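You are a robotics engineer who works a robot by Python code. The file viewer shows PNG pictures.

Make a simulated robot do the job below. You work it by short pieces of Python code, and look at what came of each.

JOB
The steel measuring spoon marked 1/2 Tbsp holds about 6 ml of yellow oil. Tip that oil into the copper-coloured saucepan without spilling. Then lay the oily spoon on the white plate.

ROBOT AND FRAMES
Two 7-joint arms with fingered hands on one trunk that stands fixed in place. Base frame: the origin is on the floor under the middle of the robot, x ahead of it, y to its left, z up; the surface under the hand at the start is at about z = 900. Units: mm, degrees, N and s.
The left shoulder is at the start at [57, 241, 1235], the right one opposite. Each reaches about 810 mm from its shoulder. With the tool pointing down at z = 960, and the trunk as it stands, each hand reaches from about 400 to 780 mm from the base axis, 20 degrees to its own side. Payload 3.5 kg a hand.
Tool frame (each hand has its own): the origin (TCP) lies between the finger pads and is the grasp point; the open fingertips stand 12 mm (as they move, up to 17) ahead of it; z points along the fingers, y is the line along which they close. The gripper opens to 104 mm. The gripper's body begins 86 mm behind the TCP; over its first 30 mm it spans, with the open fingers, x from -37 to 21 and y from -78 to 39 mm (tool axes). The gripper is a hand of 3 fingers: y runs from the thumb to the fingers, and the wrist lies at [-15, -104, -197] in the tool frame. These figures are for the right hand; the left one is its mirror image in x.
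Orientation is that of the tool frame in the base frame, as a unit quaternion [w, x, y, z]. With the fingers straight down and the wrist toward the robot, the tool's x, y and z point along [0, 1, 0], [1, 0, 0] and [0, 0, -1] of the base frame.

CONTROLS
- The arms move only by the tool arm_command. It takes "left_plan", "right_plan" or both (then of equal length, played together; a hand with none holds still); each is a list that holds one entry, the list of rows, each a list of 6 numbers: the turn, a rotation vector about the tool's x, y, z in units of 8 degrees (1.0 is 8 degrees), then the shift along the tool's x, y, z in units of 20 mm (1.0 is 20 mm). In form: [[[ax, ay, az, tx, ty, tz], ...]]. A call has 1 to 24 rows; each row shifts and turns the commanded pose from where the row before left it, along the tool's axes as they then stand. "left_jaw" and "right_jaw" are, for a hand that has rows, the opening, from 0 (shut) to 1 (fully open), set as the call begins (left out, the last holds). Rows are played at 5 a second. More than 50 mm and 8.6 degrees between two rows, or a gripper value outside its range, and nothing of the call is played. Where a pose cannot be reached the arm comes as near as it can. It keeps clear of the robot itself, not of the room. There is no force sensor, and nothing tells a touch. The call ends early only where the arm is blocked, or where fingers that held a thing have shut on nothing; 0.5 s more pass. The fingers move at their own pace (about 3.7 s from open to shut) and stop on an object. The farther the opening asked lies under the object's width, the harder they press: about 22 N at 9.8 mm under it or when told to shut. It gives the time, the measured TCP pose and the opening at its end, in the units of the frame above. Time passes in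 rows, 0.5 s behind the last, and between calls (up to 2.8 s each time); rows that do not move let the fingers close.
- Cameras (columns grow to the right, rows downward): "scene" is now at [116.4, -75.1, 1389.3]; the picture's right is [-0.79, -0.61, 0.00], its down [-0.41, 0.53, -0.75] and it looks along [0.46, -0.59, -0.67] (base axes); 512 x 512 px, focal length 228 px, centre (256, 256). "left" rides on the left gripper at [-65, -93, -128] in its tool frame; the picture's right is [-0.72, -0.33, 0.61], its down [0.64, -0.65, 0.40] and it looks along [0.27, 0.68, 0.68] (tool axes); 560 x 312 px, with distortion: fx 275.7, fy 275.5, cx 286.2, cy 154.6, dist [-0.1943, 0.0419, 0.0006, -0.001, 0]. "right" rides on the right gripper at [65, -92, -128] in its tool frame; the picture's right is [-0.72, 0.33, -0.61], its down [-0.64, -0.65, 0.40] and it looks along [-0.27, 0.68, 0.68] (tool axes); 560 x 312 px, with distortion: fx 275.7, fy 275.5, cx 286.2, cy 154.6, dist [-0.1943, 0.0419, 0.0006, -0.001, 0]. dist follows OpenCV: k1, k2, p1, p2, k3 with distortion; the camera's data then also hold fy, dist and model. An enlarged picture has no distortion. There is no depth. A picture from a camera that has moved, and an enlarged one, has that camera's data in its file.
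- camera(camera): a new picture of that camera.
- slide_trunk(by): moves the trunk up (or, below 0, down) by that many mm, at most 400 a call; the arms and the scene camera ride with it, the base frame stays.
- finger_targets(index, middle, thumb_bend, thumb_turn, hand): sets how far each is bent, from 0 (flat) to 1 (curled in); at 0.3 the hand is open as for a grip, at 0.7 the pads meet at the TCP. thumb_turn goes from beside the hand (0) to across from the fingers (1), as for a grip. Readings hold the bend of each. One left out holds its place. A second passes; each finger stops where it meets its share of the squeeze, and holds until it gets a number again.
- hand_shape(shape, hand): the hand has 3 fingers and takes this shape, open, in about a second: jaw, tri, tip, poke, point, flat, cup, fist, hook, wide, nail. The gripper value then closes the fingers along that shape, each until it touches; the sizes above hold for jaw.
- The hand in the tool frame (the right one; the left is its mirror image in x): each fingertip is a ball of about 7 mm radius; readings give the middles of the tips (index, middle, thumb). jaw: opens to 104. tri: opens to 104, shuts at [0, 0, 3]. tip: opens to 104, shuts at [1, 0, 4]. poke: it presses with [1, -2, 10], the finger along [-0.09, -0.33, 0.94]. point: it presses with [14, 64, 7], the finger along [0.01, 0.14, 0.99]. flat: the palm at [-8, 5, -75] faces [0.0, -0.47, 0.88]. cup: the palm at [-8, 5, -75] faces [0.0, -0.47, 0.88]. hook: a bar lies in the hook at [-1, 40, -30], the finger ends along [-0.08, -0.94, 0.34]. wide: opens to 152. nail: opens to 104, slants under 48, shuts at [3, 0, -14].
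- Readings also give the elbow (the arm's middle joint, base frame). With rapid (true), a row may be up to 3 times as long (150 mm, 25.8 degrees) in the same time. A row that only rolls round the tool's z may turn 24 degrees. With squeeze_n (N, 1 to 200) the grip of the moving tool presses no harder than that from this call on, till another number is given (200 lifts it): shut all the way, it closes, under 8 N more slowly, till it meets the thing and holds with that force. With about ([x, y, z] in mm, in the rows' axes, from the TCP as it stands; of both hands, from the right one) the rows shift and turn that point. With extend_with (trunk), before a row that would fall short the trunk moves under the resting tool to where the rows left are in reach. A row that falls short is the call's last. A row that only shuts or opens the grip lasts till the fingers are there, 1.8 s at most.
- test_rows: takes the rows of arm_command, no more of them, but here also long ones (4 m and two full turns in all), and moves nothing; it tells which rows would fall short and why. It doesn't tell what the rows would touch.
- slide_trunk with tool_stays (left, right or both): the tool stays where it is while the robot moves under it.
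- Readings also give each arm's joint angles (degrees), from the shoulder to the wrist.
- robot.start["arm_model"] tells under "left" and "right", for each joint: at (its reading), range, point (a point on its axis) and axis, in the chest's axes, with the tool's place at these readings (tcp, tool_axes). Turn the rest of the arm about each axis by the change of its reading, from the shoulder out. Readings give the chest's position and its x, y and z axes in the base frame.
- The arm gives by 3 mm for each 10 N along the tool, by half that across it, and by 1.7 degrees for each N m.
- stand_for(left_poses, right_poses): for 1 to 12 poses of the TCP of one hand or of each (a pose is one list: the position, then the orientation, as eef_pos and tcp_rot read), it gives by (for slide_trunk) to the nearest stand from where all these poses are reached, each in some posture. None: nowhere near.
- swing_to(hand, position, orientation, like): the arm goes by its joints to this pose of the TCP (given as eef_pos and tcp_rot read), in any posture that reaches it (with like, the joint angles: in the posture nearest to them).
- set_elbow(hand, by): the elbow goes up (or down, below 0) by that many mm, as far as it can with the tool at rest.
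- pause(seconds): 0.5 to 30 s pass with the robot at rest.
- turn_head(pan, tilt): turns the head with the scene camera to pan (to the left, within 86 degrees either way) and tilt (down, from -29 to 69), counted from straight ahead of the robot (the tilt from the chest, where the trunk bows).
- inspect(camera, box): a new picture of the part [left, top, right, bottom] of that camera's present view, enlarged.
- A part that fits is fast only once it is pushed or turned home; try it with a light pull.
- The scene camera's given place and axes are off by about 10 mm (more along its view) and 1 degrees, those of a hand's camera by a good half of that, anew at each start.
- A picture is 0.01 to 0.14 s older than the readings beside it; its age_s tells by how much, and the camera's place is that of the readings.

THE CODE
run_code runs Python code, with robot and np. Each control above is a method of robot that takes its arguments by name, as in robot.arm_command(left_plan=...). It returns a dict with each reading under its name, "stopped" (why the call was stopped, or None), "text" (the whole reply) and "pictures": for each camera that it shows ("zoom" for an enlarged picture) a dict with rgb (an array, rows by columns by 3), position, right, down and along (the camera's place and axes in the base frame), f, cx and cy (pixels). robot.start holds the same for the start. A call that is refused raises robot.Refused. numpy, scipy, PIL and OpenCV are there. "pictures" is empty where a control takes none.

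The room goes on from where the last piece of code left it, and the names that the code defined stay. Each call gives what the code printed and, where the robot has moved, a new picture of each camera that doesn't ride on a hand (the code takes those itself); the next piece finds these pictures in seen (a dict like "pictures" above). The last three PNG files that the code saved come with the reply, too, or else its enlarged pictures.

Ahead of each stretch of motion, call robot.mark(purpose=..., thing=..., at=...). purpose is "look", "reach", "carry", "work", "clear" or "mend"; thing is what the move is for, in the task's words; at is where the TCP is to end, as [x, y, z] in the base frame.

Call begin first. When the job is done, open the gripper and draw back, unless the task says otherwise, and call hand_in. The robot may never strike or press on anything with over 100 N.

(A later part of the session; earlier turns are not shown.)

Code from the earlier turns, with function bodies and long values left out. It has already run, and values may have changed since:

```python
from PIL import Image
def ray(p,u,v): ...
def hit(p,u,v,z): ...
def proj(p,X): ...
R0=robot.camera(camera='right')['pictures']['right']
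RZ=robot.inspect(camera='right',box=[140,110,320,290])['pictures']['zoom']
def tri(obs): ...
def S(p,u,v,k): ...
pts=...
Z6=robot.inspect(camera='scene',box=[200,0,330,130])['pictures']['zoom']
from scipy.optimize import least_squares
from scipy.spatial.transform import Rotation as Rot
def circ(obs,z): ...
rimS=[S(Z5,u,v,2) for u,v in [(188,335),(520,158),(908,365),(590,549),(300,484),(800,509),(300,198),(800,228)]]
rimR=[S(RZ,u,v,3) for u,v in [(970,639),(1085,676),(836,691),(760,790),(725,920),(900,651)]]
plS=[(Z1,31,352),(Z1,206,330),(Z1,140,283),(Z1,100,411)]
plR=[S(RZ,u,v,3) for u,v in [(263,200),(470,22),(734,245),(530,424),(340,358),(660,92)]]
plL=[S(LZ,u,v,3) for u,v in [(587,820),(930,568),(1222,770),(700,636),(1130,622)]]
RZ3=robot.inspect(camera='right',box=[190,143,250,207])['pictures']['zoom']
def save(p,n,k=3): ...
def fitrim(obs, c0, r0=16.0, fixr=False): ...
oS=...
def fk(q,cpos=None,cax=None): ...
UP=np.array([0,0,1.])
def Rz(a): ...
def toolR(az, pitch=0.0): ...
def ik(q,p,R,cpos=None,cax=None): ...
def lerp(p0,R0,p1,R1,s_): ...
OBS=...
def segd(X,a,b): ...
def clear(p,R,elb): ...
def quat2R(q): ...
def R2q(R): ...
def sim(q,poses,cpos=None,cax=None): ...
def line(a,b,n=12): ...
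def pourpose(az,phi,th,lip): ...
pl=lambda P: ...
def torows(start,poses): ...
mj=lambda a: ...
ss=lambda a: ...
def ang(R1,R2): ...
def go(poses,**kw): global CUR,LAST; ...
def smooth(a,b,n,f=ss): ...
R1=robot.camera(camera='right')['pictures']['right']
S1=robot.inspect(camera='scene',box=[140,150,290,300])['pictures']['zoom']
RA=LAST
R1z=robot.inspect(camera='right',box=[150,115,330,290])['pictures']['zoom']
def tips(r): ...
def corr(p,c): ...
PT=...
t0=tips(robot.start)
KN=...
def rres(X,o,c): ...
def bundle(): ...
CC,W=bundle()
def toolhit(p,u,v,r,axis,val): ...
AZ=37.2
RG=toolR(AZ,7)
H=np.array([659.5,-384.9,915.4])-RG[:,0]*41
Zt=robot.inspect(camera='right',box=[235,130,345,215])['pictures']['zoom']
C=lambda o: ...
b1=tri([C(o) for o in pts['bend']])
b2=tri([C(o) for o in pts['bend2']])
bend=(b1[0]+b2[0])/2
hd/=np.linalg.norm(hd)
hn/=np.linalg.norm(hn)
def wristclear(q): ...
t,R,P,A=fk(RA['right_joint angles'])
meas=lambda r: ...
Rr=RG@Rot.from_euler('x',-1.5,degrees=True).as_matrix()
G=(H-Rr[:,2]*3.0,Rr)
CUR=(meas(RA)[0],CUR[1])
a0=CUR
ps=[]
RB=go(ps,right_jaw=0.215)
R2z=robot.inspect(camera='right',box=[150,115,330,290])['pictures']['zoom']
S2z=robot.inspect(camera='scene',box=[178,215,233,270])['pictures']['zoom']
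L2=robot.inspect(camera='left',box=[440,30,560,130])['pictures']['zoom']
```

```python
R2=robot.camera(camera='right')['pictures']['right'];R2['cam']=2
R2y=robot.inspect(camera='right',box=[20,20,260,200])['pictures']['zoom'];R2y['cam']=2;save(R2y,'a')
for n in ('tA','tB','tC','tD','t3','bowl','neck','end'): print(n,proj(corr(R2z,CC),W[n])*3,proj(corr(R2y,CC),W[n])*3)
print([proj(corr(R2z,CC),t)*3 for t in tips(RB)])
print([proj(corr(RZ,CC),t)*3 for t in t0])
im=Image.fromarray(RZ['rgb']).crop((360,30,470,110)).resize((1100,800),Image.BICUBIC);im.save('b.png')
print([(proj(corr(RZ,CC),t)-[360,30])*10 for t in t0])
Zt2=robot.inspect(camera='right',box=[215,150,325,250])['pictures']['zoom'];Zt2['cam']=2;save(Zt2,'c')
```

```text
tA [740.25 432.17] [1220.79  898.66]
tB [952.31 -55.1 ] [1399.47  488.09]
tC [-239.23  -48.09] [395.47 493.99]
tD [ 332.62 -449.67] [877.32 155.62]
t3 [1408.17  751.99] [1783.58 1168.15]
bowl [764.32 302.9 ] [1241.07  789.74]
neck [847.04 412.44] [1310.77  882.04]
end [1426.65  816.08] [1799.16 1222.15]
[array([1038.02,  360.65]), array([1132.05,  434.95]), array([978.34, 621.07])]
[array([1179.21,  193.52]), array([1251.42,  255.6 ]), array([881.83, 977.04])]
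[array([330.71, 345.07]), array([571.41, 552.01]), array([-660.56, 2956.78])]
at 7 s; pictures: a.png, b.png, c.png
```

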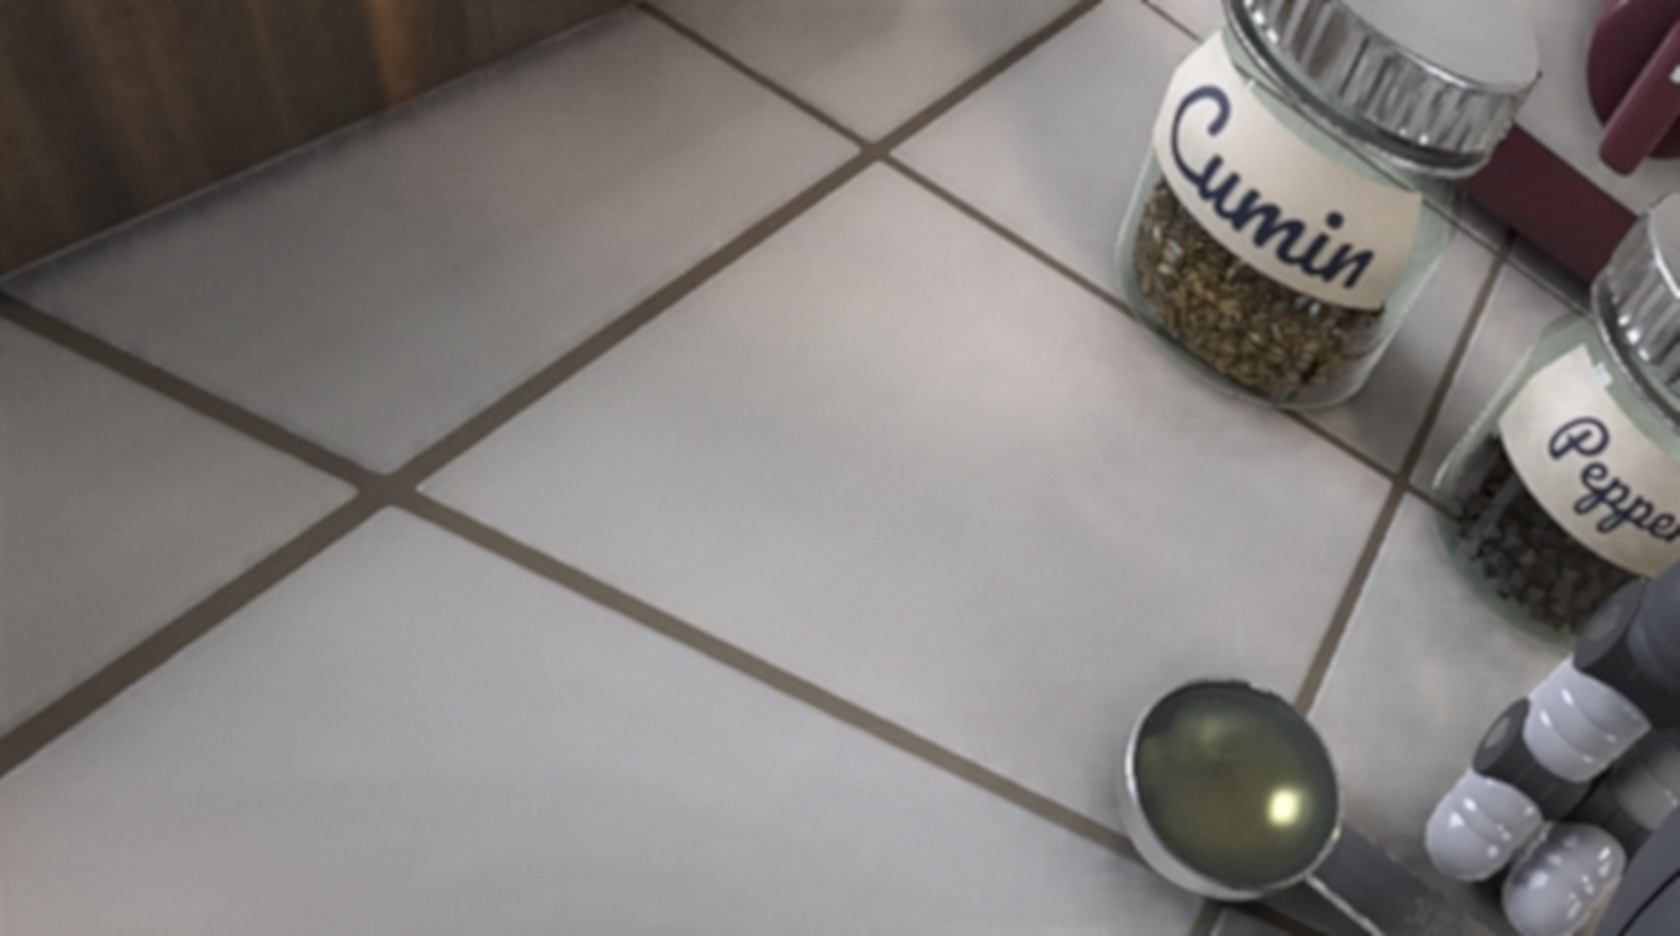

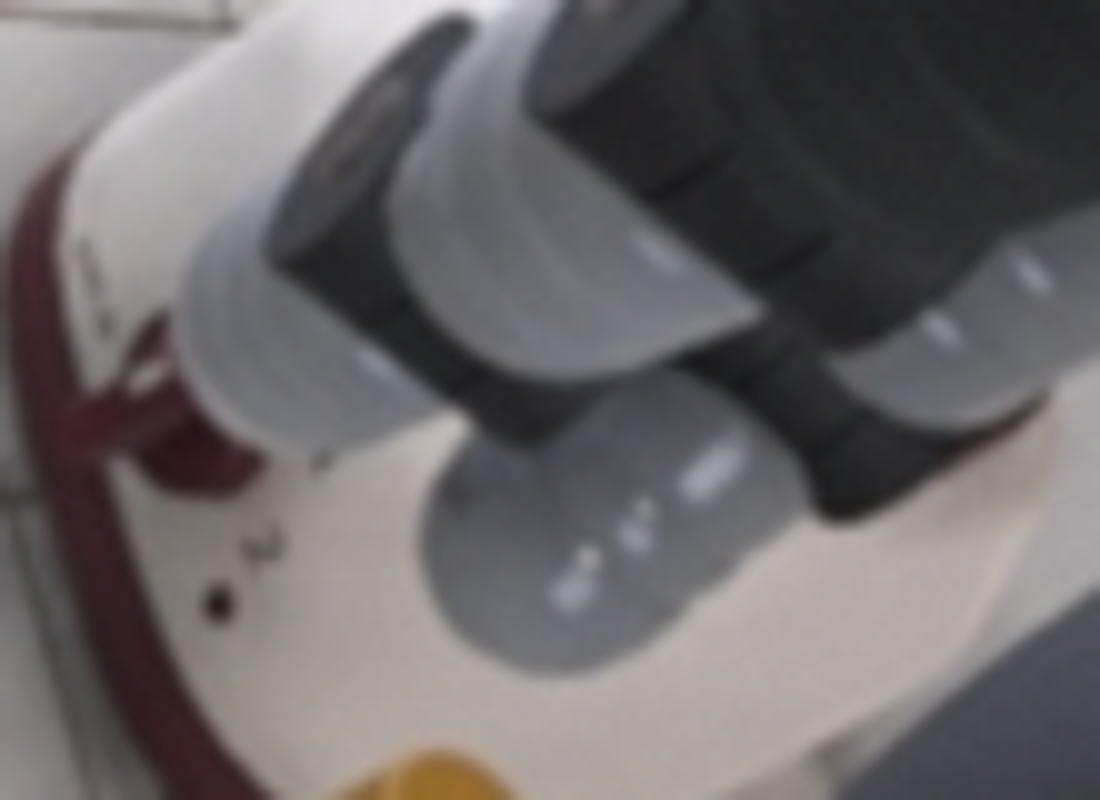

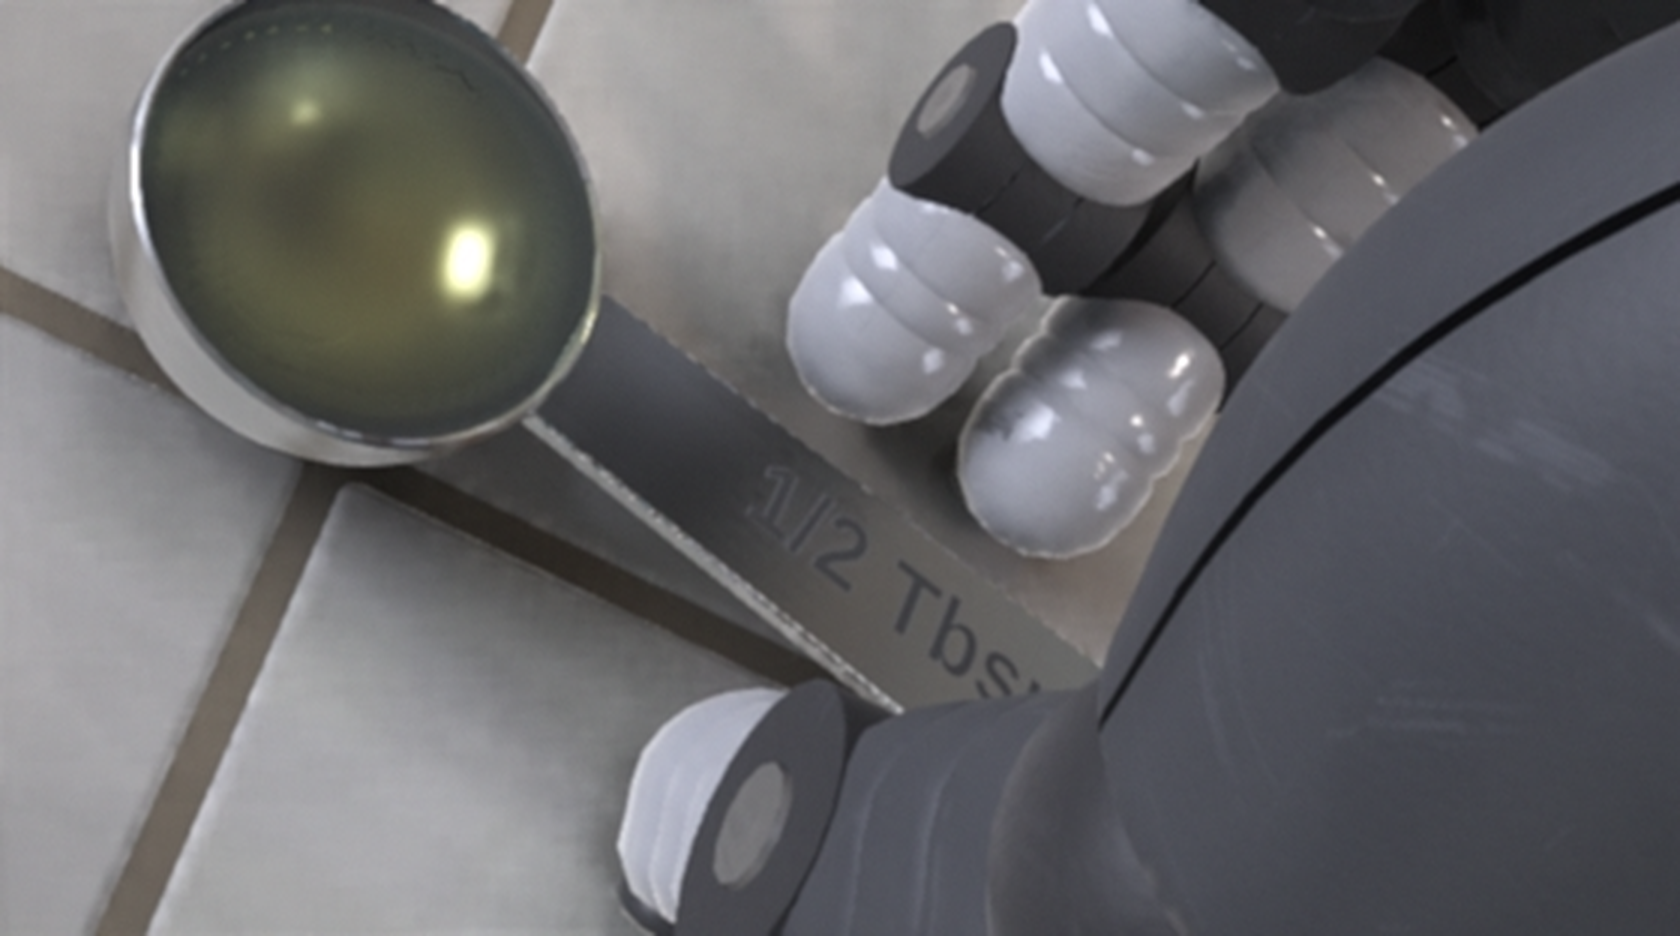

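```python
PT['tA'].append(S(R2z,738.5,422,3));PT['tB'].append(S(R2y,1401,482,3));PT['tC'].append(S(R2y,388,490,3));PT['tD'].append(S(R2y,874,152,3));PT['t3'].append(S(R2z,1413,745,3))
PT['bowl'].append(S(R2z,757.5,296,3));PT['neck'].append(S(R2z,843,404,3))
tB_=tips(RB)
for p in (R0,RZ,RZ3): p['view']=0
for p in (R1,R1z): p['view']=1
for p in (R2,R2z,R2y,Zt2): p['view']=2
VP=[meas(robot.start)[0],meas(RA)[0],meas(RB)[0]]
KN2=[(k[0],k[1],k[2],1 if i<6 else 0) for i,k in enumerate(KN) if i!=4]+[(tB_[0],S(R2z,1030,366,3),.6,2),(tB_[1],S(R2z,1123,438,3),.6,2),(t0[0],(RZ,390.5,62.8),.7,0),(t0[1],(RZ,415,84.7),.6,0)]
def vcorr(p,c,V):
    q=corr(p,c)
    if 'view' in p:
        v=V[p['view']];Rv=Rot.from_rotvec(np.radians(v[3:])).as_matrix();c0=VP[p['view']]
        q['position']=c0+v[:3]+Rv@(q['position']-c0)
        for k in('right','down','along'):q[k]=Rv@q[k]
    return q
def rr(X,o,c,V):
    a,d=ray(vcorr(o[0],c,V),o[1],o[2]);v=X-a;return v-d*(v@d)
names=list(PT)
def f(x,zs):
    c=x[:18];zt=x[18];V=x[19:37].reshape(3,6);X=x[37:].reshape(-1,3)
    out=[c/np.array([8,8,12,1,1,1]+[5,5,7,.6,.6,.6]*2),[(zt-900)/zs],(V/np.array([.3,.3,.3,.12,.12,.12])).ravel()]
    for n,Xi in zip(names,X):
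        for o in PT[n]: out.append(rr(Xi,o,c,V)/(.9 if n in('pepper','cumin') else .35))
        if n[0]=='t': out.append([(Xi[2]-zt)/.1])
    for Xk,o,sg,vi in KN2: out.append(rr(Xk+V[vi,:3],o,c,V)/sg)
    return np.concatenate(out)
for zs in (10,1):
    r=least_squares(f,np.r_[CC,900,np.zeros(18),np.concatenate([W[n] for n in names])],args=(zs,))
    sd=np.sqrt(np.diag(np.linalg.inv(r.jac.T@r.jac)));C2=r.x[:18];V=r.x[19:37].reshape(3,6);W2=dict(zip(names,r.x[37:].reshape(-1,3)))
    print(C2.reshape(3,6),r.x[18],sd[18],V,r.cost,sep='\n')
    pB,RBm=meas(RB);pB=pB+V[2,:3];RBm=Rot.from_rotvec(np.radians(V[2,3:])).as_matrix()@RBm
    for n in('bowl','neck','end'): print(n,W2[n],RBm.T@(W2[n]-pB))
    print(np.array([np.linalg.norm(rr(Xk+V[vi,:3],o,C2,V)) for Xk,o,sg,vi in KN2]))
    nrm=RG[:,2]
    for uv in [(605,295),(870,490),(1100,665),(530,415),(720,562),(900,706)]:
        o,d=ray(vcorr(Zt2,C2,V),uv[0]/3,uv[1]/3);X=o+d*((W2['bowl']-o)@nrm)/(d@nrm);print(uv,RBm.T@(X-pB))
```

```text
[[  0.47  -3.8  -13.82  -0.09  -0.79  -0.05]
 [  0.48  -2.05  -5.73  -0.41  -0.03  -0.42]
 [  5.63  -2.87  -0.39  -0.12  -0.03   0.11]]
900.6296717142774
0.8546880854898806
[[ 0.09  0.08  0.01 -0.15 -0.08  0.06]
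 [ 0.34 -0.06  0.1   0.1  -0.01  0.01]
 [-0.43 -0.02 -0.12  0.07 -0.06 -0.06]]
41.49418987472845
bowl [ 659.43 -385.33  916.53] [41.98 -2.16  2.21]
neck [ 644.37 -390.56  914.9 ] [26.71 -7.03  1.86]
end [ 565.81 -456.42  903.22] [-76.32  -1.56   1.15]
[0.89 1.22 0.47 0.68 1.4  1.21 0.55 0.76 0.88 0.75 0.94 0.51]
(605, 295) [26.29  3.99  2.37]
(870, 490) [2.85 5.12 2.41]
(1100, 665) [-19.35   5.78   2.44]
(530, 415) [26.58 -6.85  2.1 ]
(720, 562) [10.56 -6.84  2.1 ]
(900, 706) [-5.58 -7.12  2.1 ]
[[  0.37  -3.89 -13.82  -0.1   -0.78  -0.04]
 [  0.53  -2.18  -5.58  -0.41  -0.02  -0.41]
 [  5.61  -2.89  -0.14  -0.13  -0.03   0.11]]
900.3649922439022
0.6512983700316053
[[ 0.09  0.08  0.01 -0.16 -0.08  0.06]
 [ 0.34 -0.06  0.08  0.11 -0.02  0.01]
 [-0.42 -0.01 -0.14  0.07 -0.06 -0.06]]
41.607967803893196
bowl [ 659.51 -385.49  916.3 ] [41.91 -1.99  2.42]
neck [ 644.44 -390.71  914.67] [26.65 -6.86  2.06]
end [ 565.87 -456.58  902.99] [-76.4   -1.4    1.36]
[0.88 1.19 0.5  0.68 1.41 1.22 0.57 0.8  0.87 0.75 0.94 0.54]
(605, 295) [26.22  4.17  2.58]
(870, 490) [2.78 5.29 2.62]
(1100, 665) [-19.43   5.95   2.65]
(530, 415) [26.51 -6.68  2.31]
(720, 562) [10.49 -6.67  2.31]
(900, 706) [-5.66 -6.95  2.31]
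at 7 s; pictures: none, as the robot has not moved
```

```python
CC=C2;W=W2
CUR=meas(RB)
G2=(CUR[0]+CUR[1]@np.array([0,-0.3,-0.2]),CUR[1])
RC=go([G2]*5,right_jaw=0.0,squeeze_n=5)
def look(box=[178,215,233,270]):
    a=robot.inspect(camera='right',box=[205,138,325,250])['pictures']['zoom'];a['cam']=2;save(a,'a')
    b=robot.inspect(camera='scene',box=box)['pictures']['zoom'];b['cam']=0;save(b,'b',2)
    return a,b
R3,S3=look()
R3z=robot.inspect(camera='right',box=[150,115,330,290])['pictures']['zoom'];R3z['cam']=2;save(R3z,'c')
```

```text
stopped None
time_s 8.4
right_eef_pos [627.3, -412.0, 913.7]
right_tcp_rot [-0.007, 0.947, 0.315, 0.061]
right_width 8.7
right_bend [0.67, 0.66, 0.67, 1.0]
right_fingertips [[5.6, 10.3, 3.8], [-11.1, 11.8, 2.9], [0.0, -11.9, 2.8]]
right_joint angles [89.2, 45.9, -105.2, 72.1, 49.5, -62.4, 99.9]
right_elbow [287.7, -438.8, 1201.7]
chest position [36.6, 0.6, 1237.6]
err [-0.1  -0.03 -0.29] [-0.01  0.    0.11] clear (20, 'fore', 'handle')
at 9 s; pictures: scene, a.png, b.png, c.png
```

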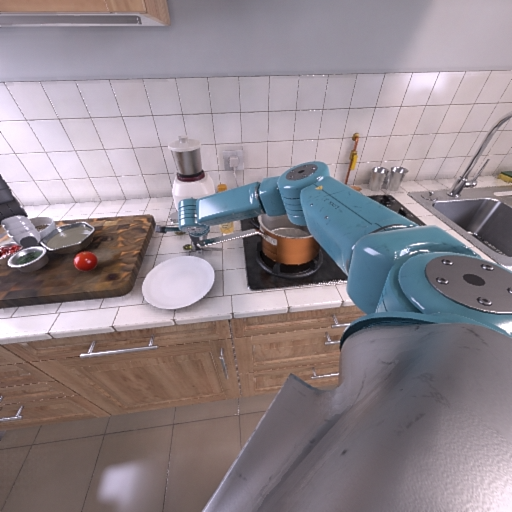

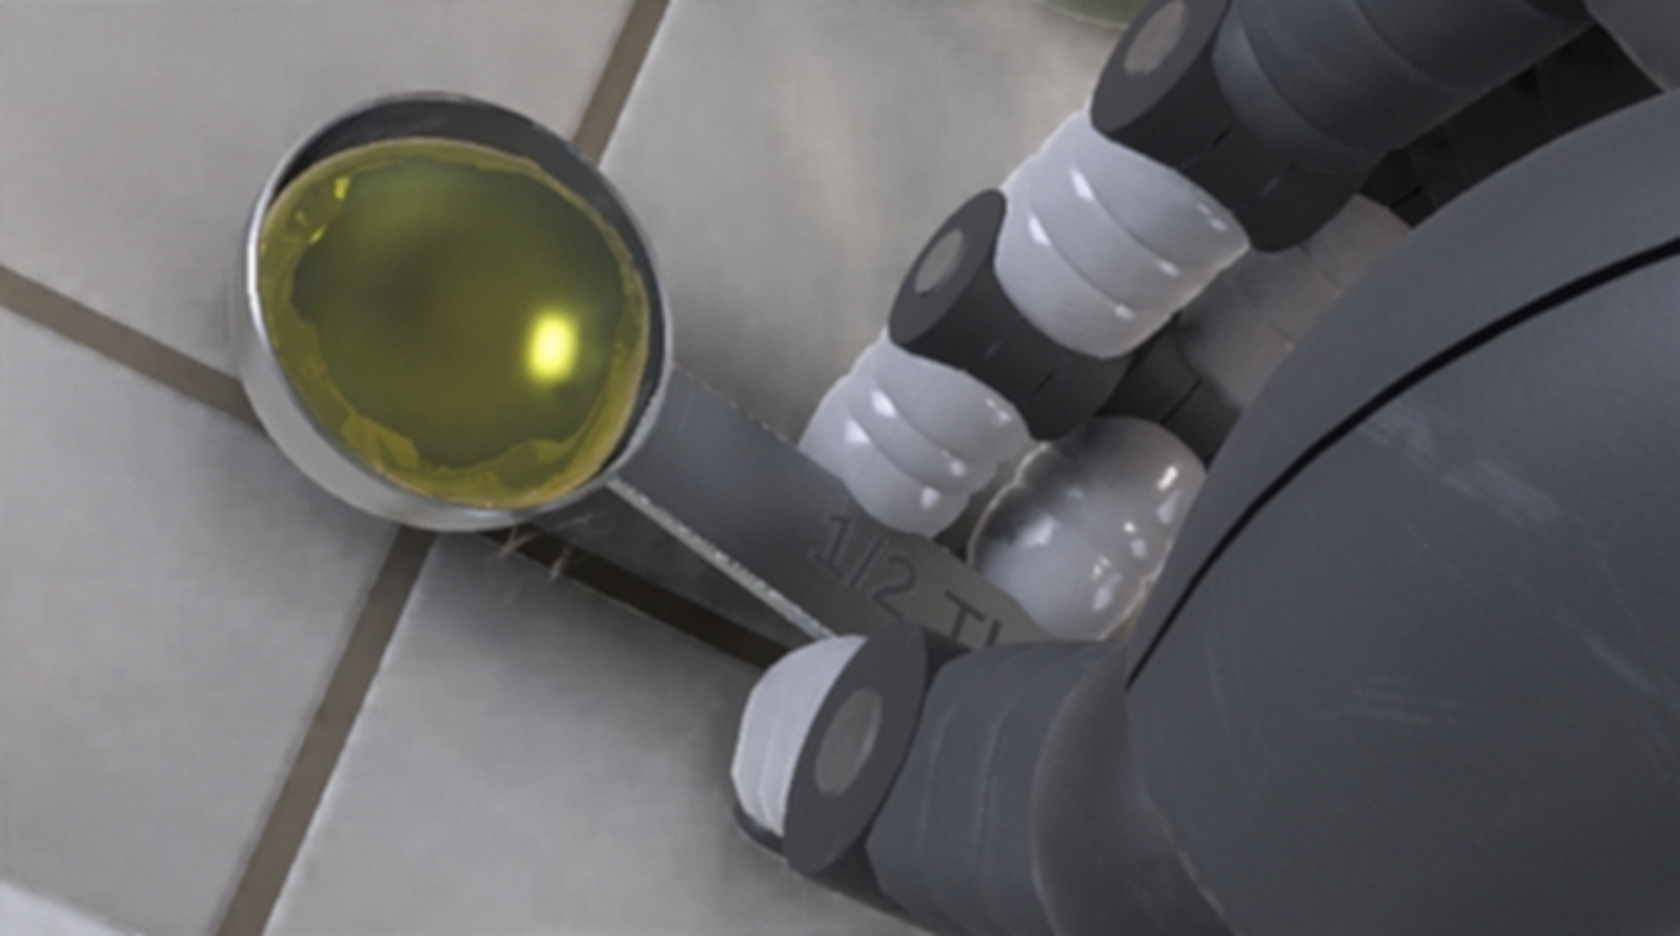

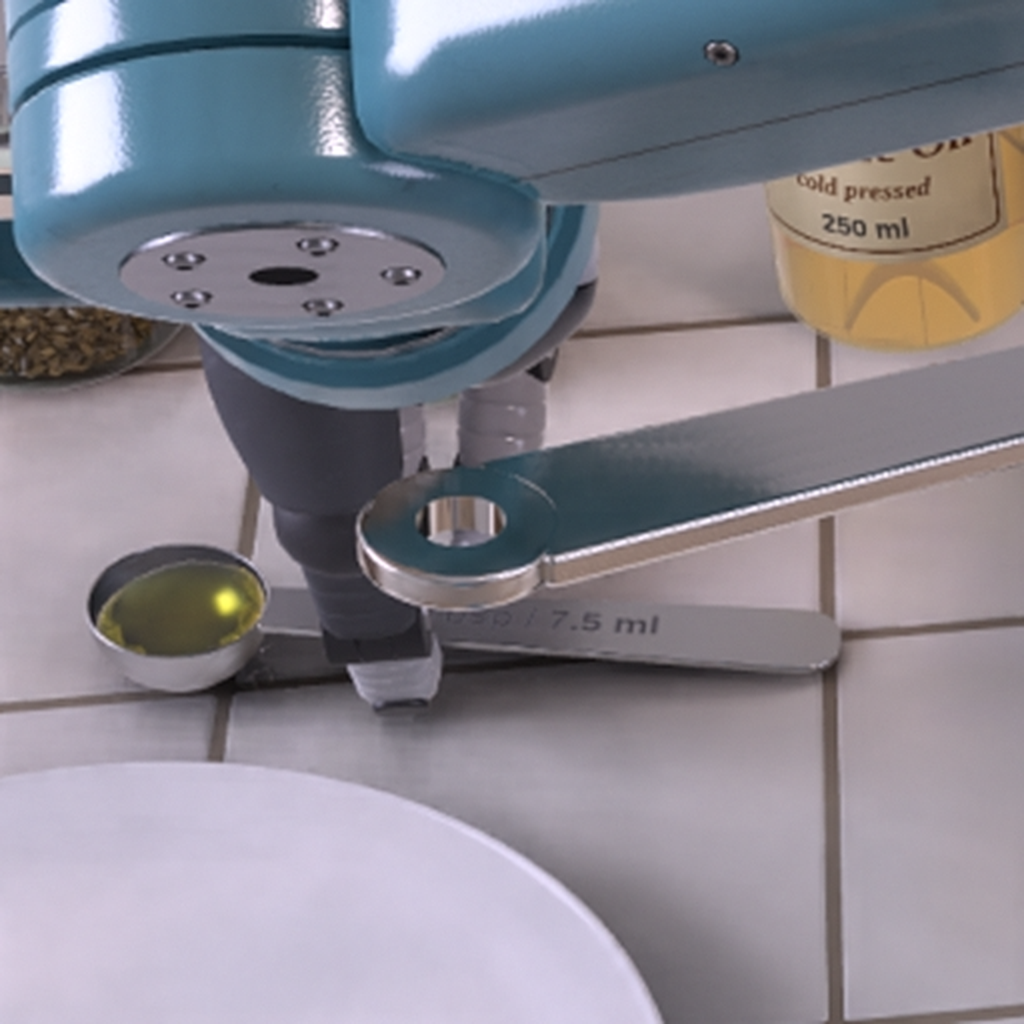

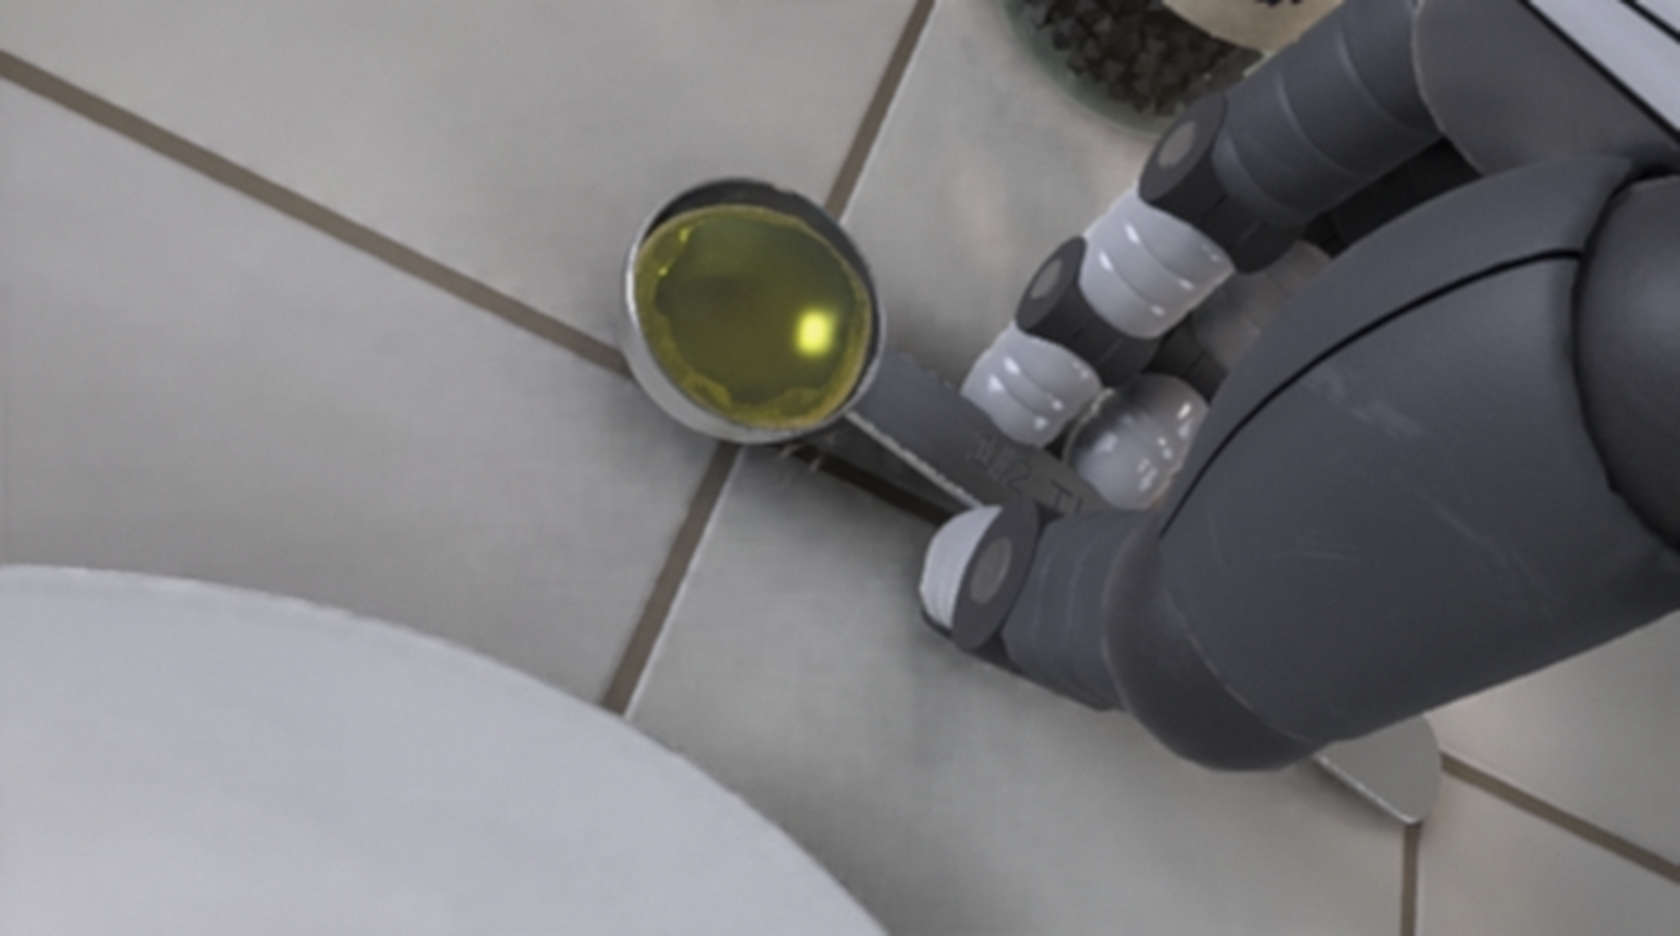

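```python
A1=robot.inspect(camera='right',box=[228,180,278,215])['pictures']['zoom'];save(A1,'a')
A2=robot.inspect(camera='scene',box=[180,238,200,258])['pictures']['zoom'];A2['cam']=0;save(A2,'b',2)
A3=robot.inspect(camera='left',box=[450,58,490,82])['pictures']['zoom'];save(A3,'c')
oR=[C(S(R3,u,v,3)) for u,v in [(252,265),(275,180),(340,118),(420,95),(520,112),(600,173),(655,265),(669,345),(650,420),(600,482),(520,514),(440,508),(350,452),(280,360)]]
print(fitrim(oR,W['bowl']))
oR0=[C(S(Zt2,u,v,3)) for u,v in [(136,170),(155,80),(215,10),(470,20),(545,90),(592,200),(594,300),(550,385),(470,435),(380,443),(280,410),(200,335),(150,245)]]
print(fitrim(oR0,W['bowl']))
```

```text
(array([ 659.  , -385.61]), array([-6.46, -4.62]), np.float64(15.830933592450881), np.float64(0.3100681215055534))
(array([ 660.54, -386.33]), array([-6.83, -4.37]), np.float64(15.856383404407186), np.float64(0.13471752056027242))
at 9 s; pictures: a.png, b.png, c.png
```

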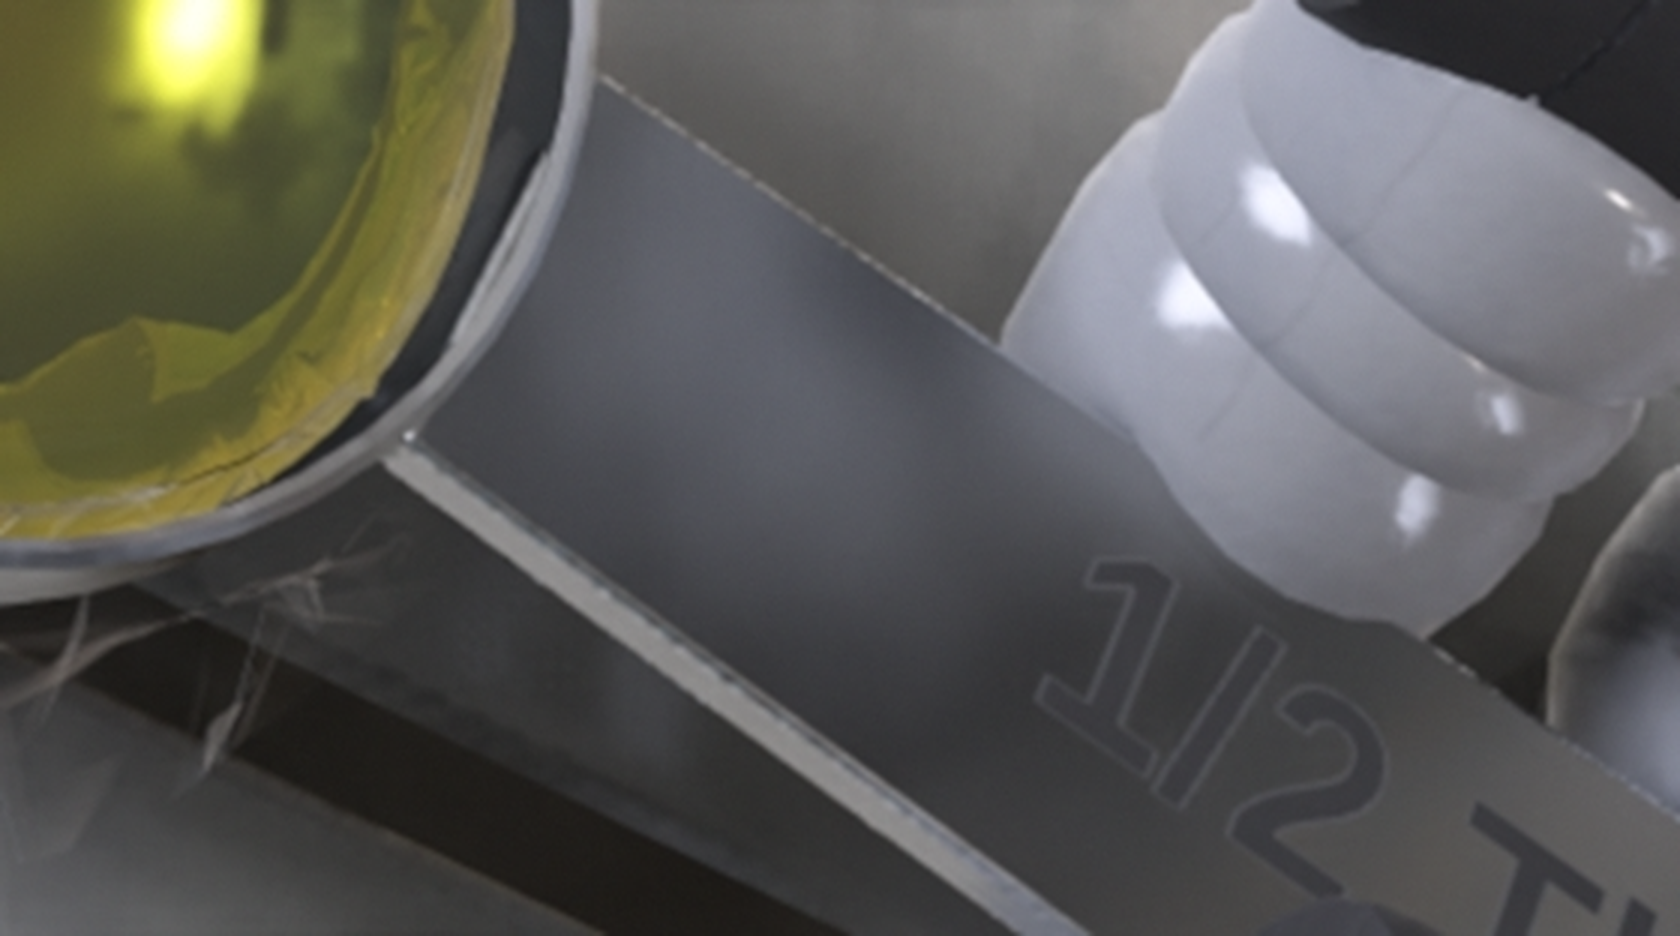

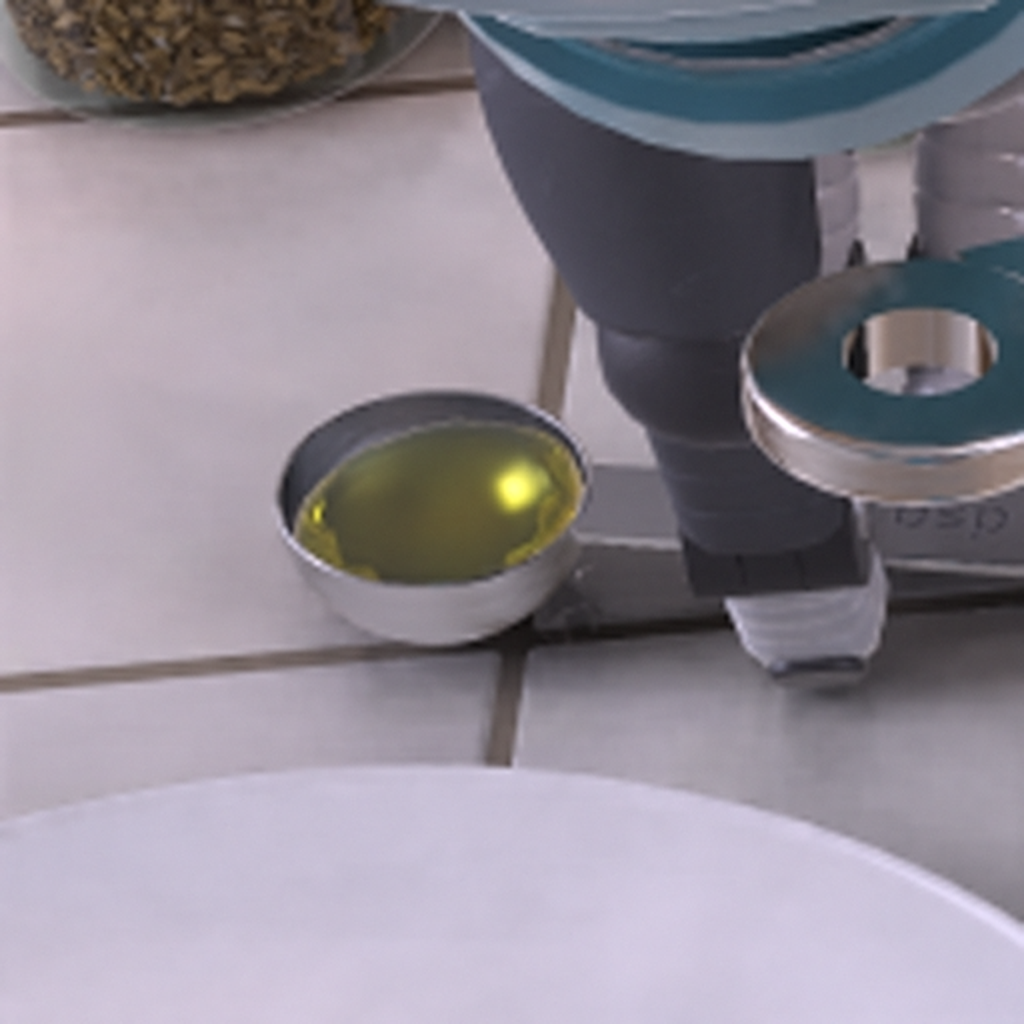

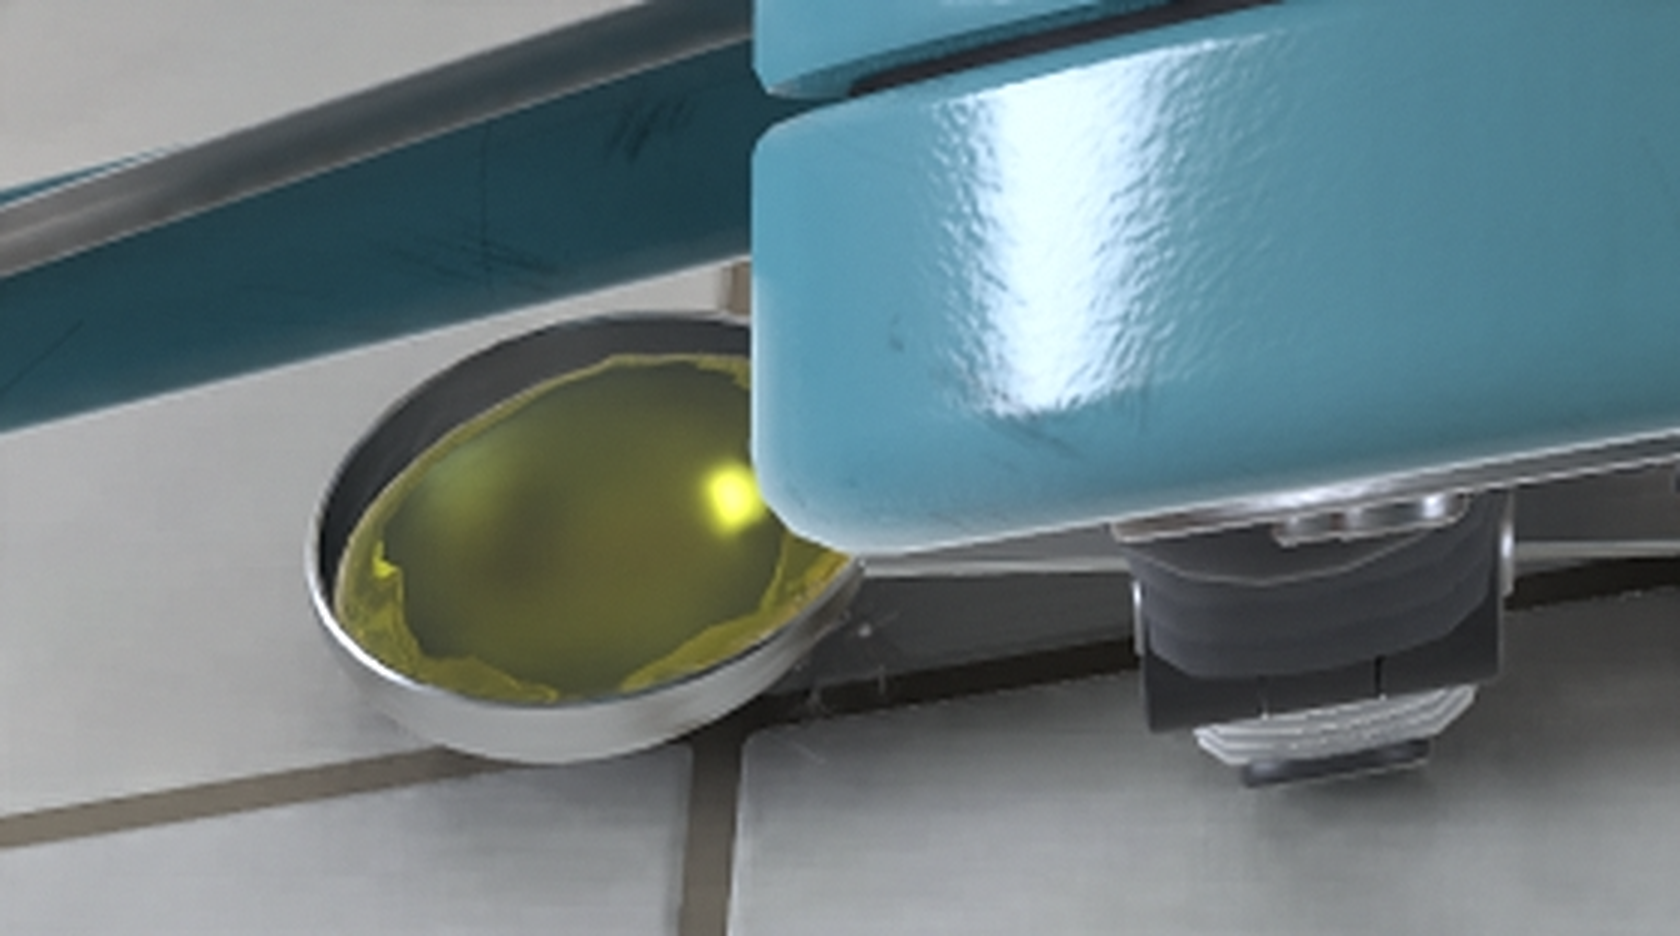

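```python
oS2=[C(S(A2,u,v,2)) for u,v in [(280,500),(305,440),(370,402),(445,392),(530,405),(575,440),(591,480),(568,532),(500,572),(415,588),(340,571),(295,538)]]
print(fitrim(oS2,W['bowl']),fitrim([C(o) for o in oS],W['bowl']))
yax=toolR(AZ)[:,1]
RL=Rot.from_rotvec(-yax*np.radians(6)).as_matrix()@CUR[1];print(RL)
assert abs(RL[2,0])<0.03
robot.mark(purpose='carry',thing='steel measuring spoon with the oil',at=[float(v) for v in CUR[0]+UP*45])
a0=CUR;ps=[]
for a in np.linspace(0,1,11)[1:]:
    ps.append((a0[0]+UP*45*ss(a),lerp(*a0,a0[0],RL,ss(min(1,a*1.4)))[1]))
RD=go(ps)
R4,S4=look([175,222,215,262])
A3=robot.inspect(camera='left',box=[455,40,505,75])['pictures']['zoom'];A3['cam']=1;save(A3,'c')
```

```text
(array([ 658.23, -385.09]), array([-5.93, -3.62]), np.float64(15.615462057713092), np.float64(0.2717633662833645)) (array([ 659.94, -385.97]), array([-5.44, -3.37]), np.float64(15.58992132835066), np.float64(0.1939509225126521))
[[ 0.8   0.6   0.03]
 [ 0.6  -0.8  -0.01]
 [ 0.02  0.03 -1.  ]]
stopped None
time_s 10.7
right_eef_pos [628.1, -411.0, 958.7]
right_tcp_rot [0.011, 0.948, 0.317, 0.011]
right_width 8.7
right_bend [0.67, 0.66, 0.66, 1.0]
right_fingertips [[5.6, 10.3, 3.8], [-11.1, 11.8, 2.9], [0.3, -12.8, 3.1]]
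right_joint angles [94.2, 44.0, -103.9, 71.1, 53.6, -71.5, 91.9]
right_elbow [291.8, -430.3, 1219.9]
chest position [36.6, 0.6, 1237.6]
err [ 0.7   0.97 -0.29] [-0.12 -0.09  0.  ] clear (35, 'fing', 'jars')
at 12 s; pictures: scene, a.png, b.png, c.png
```

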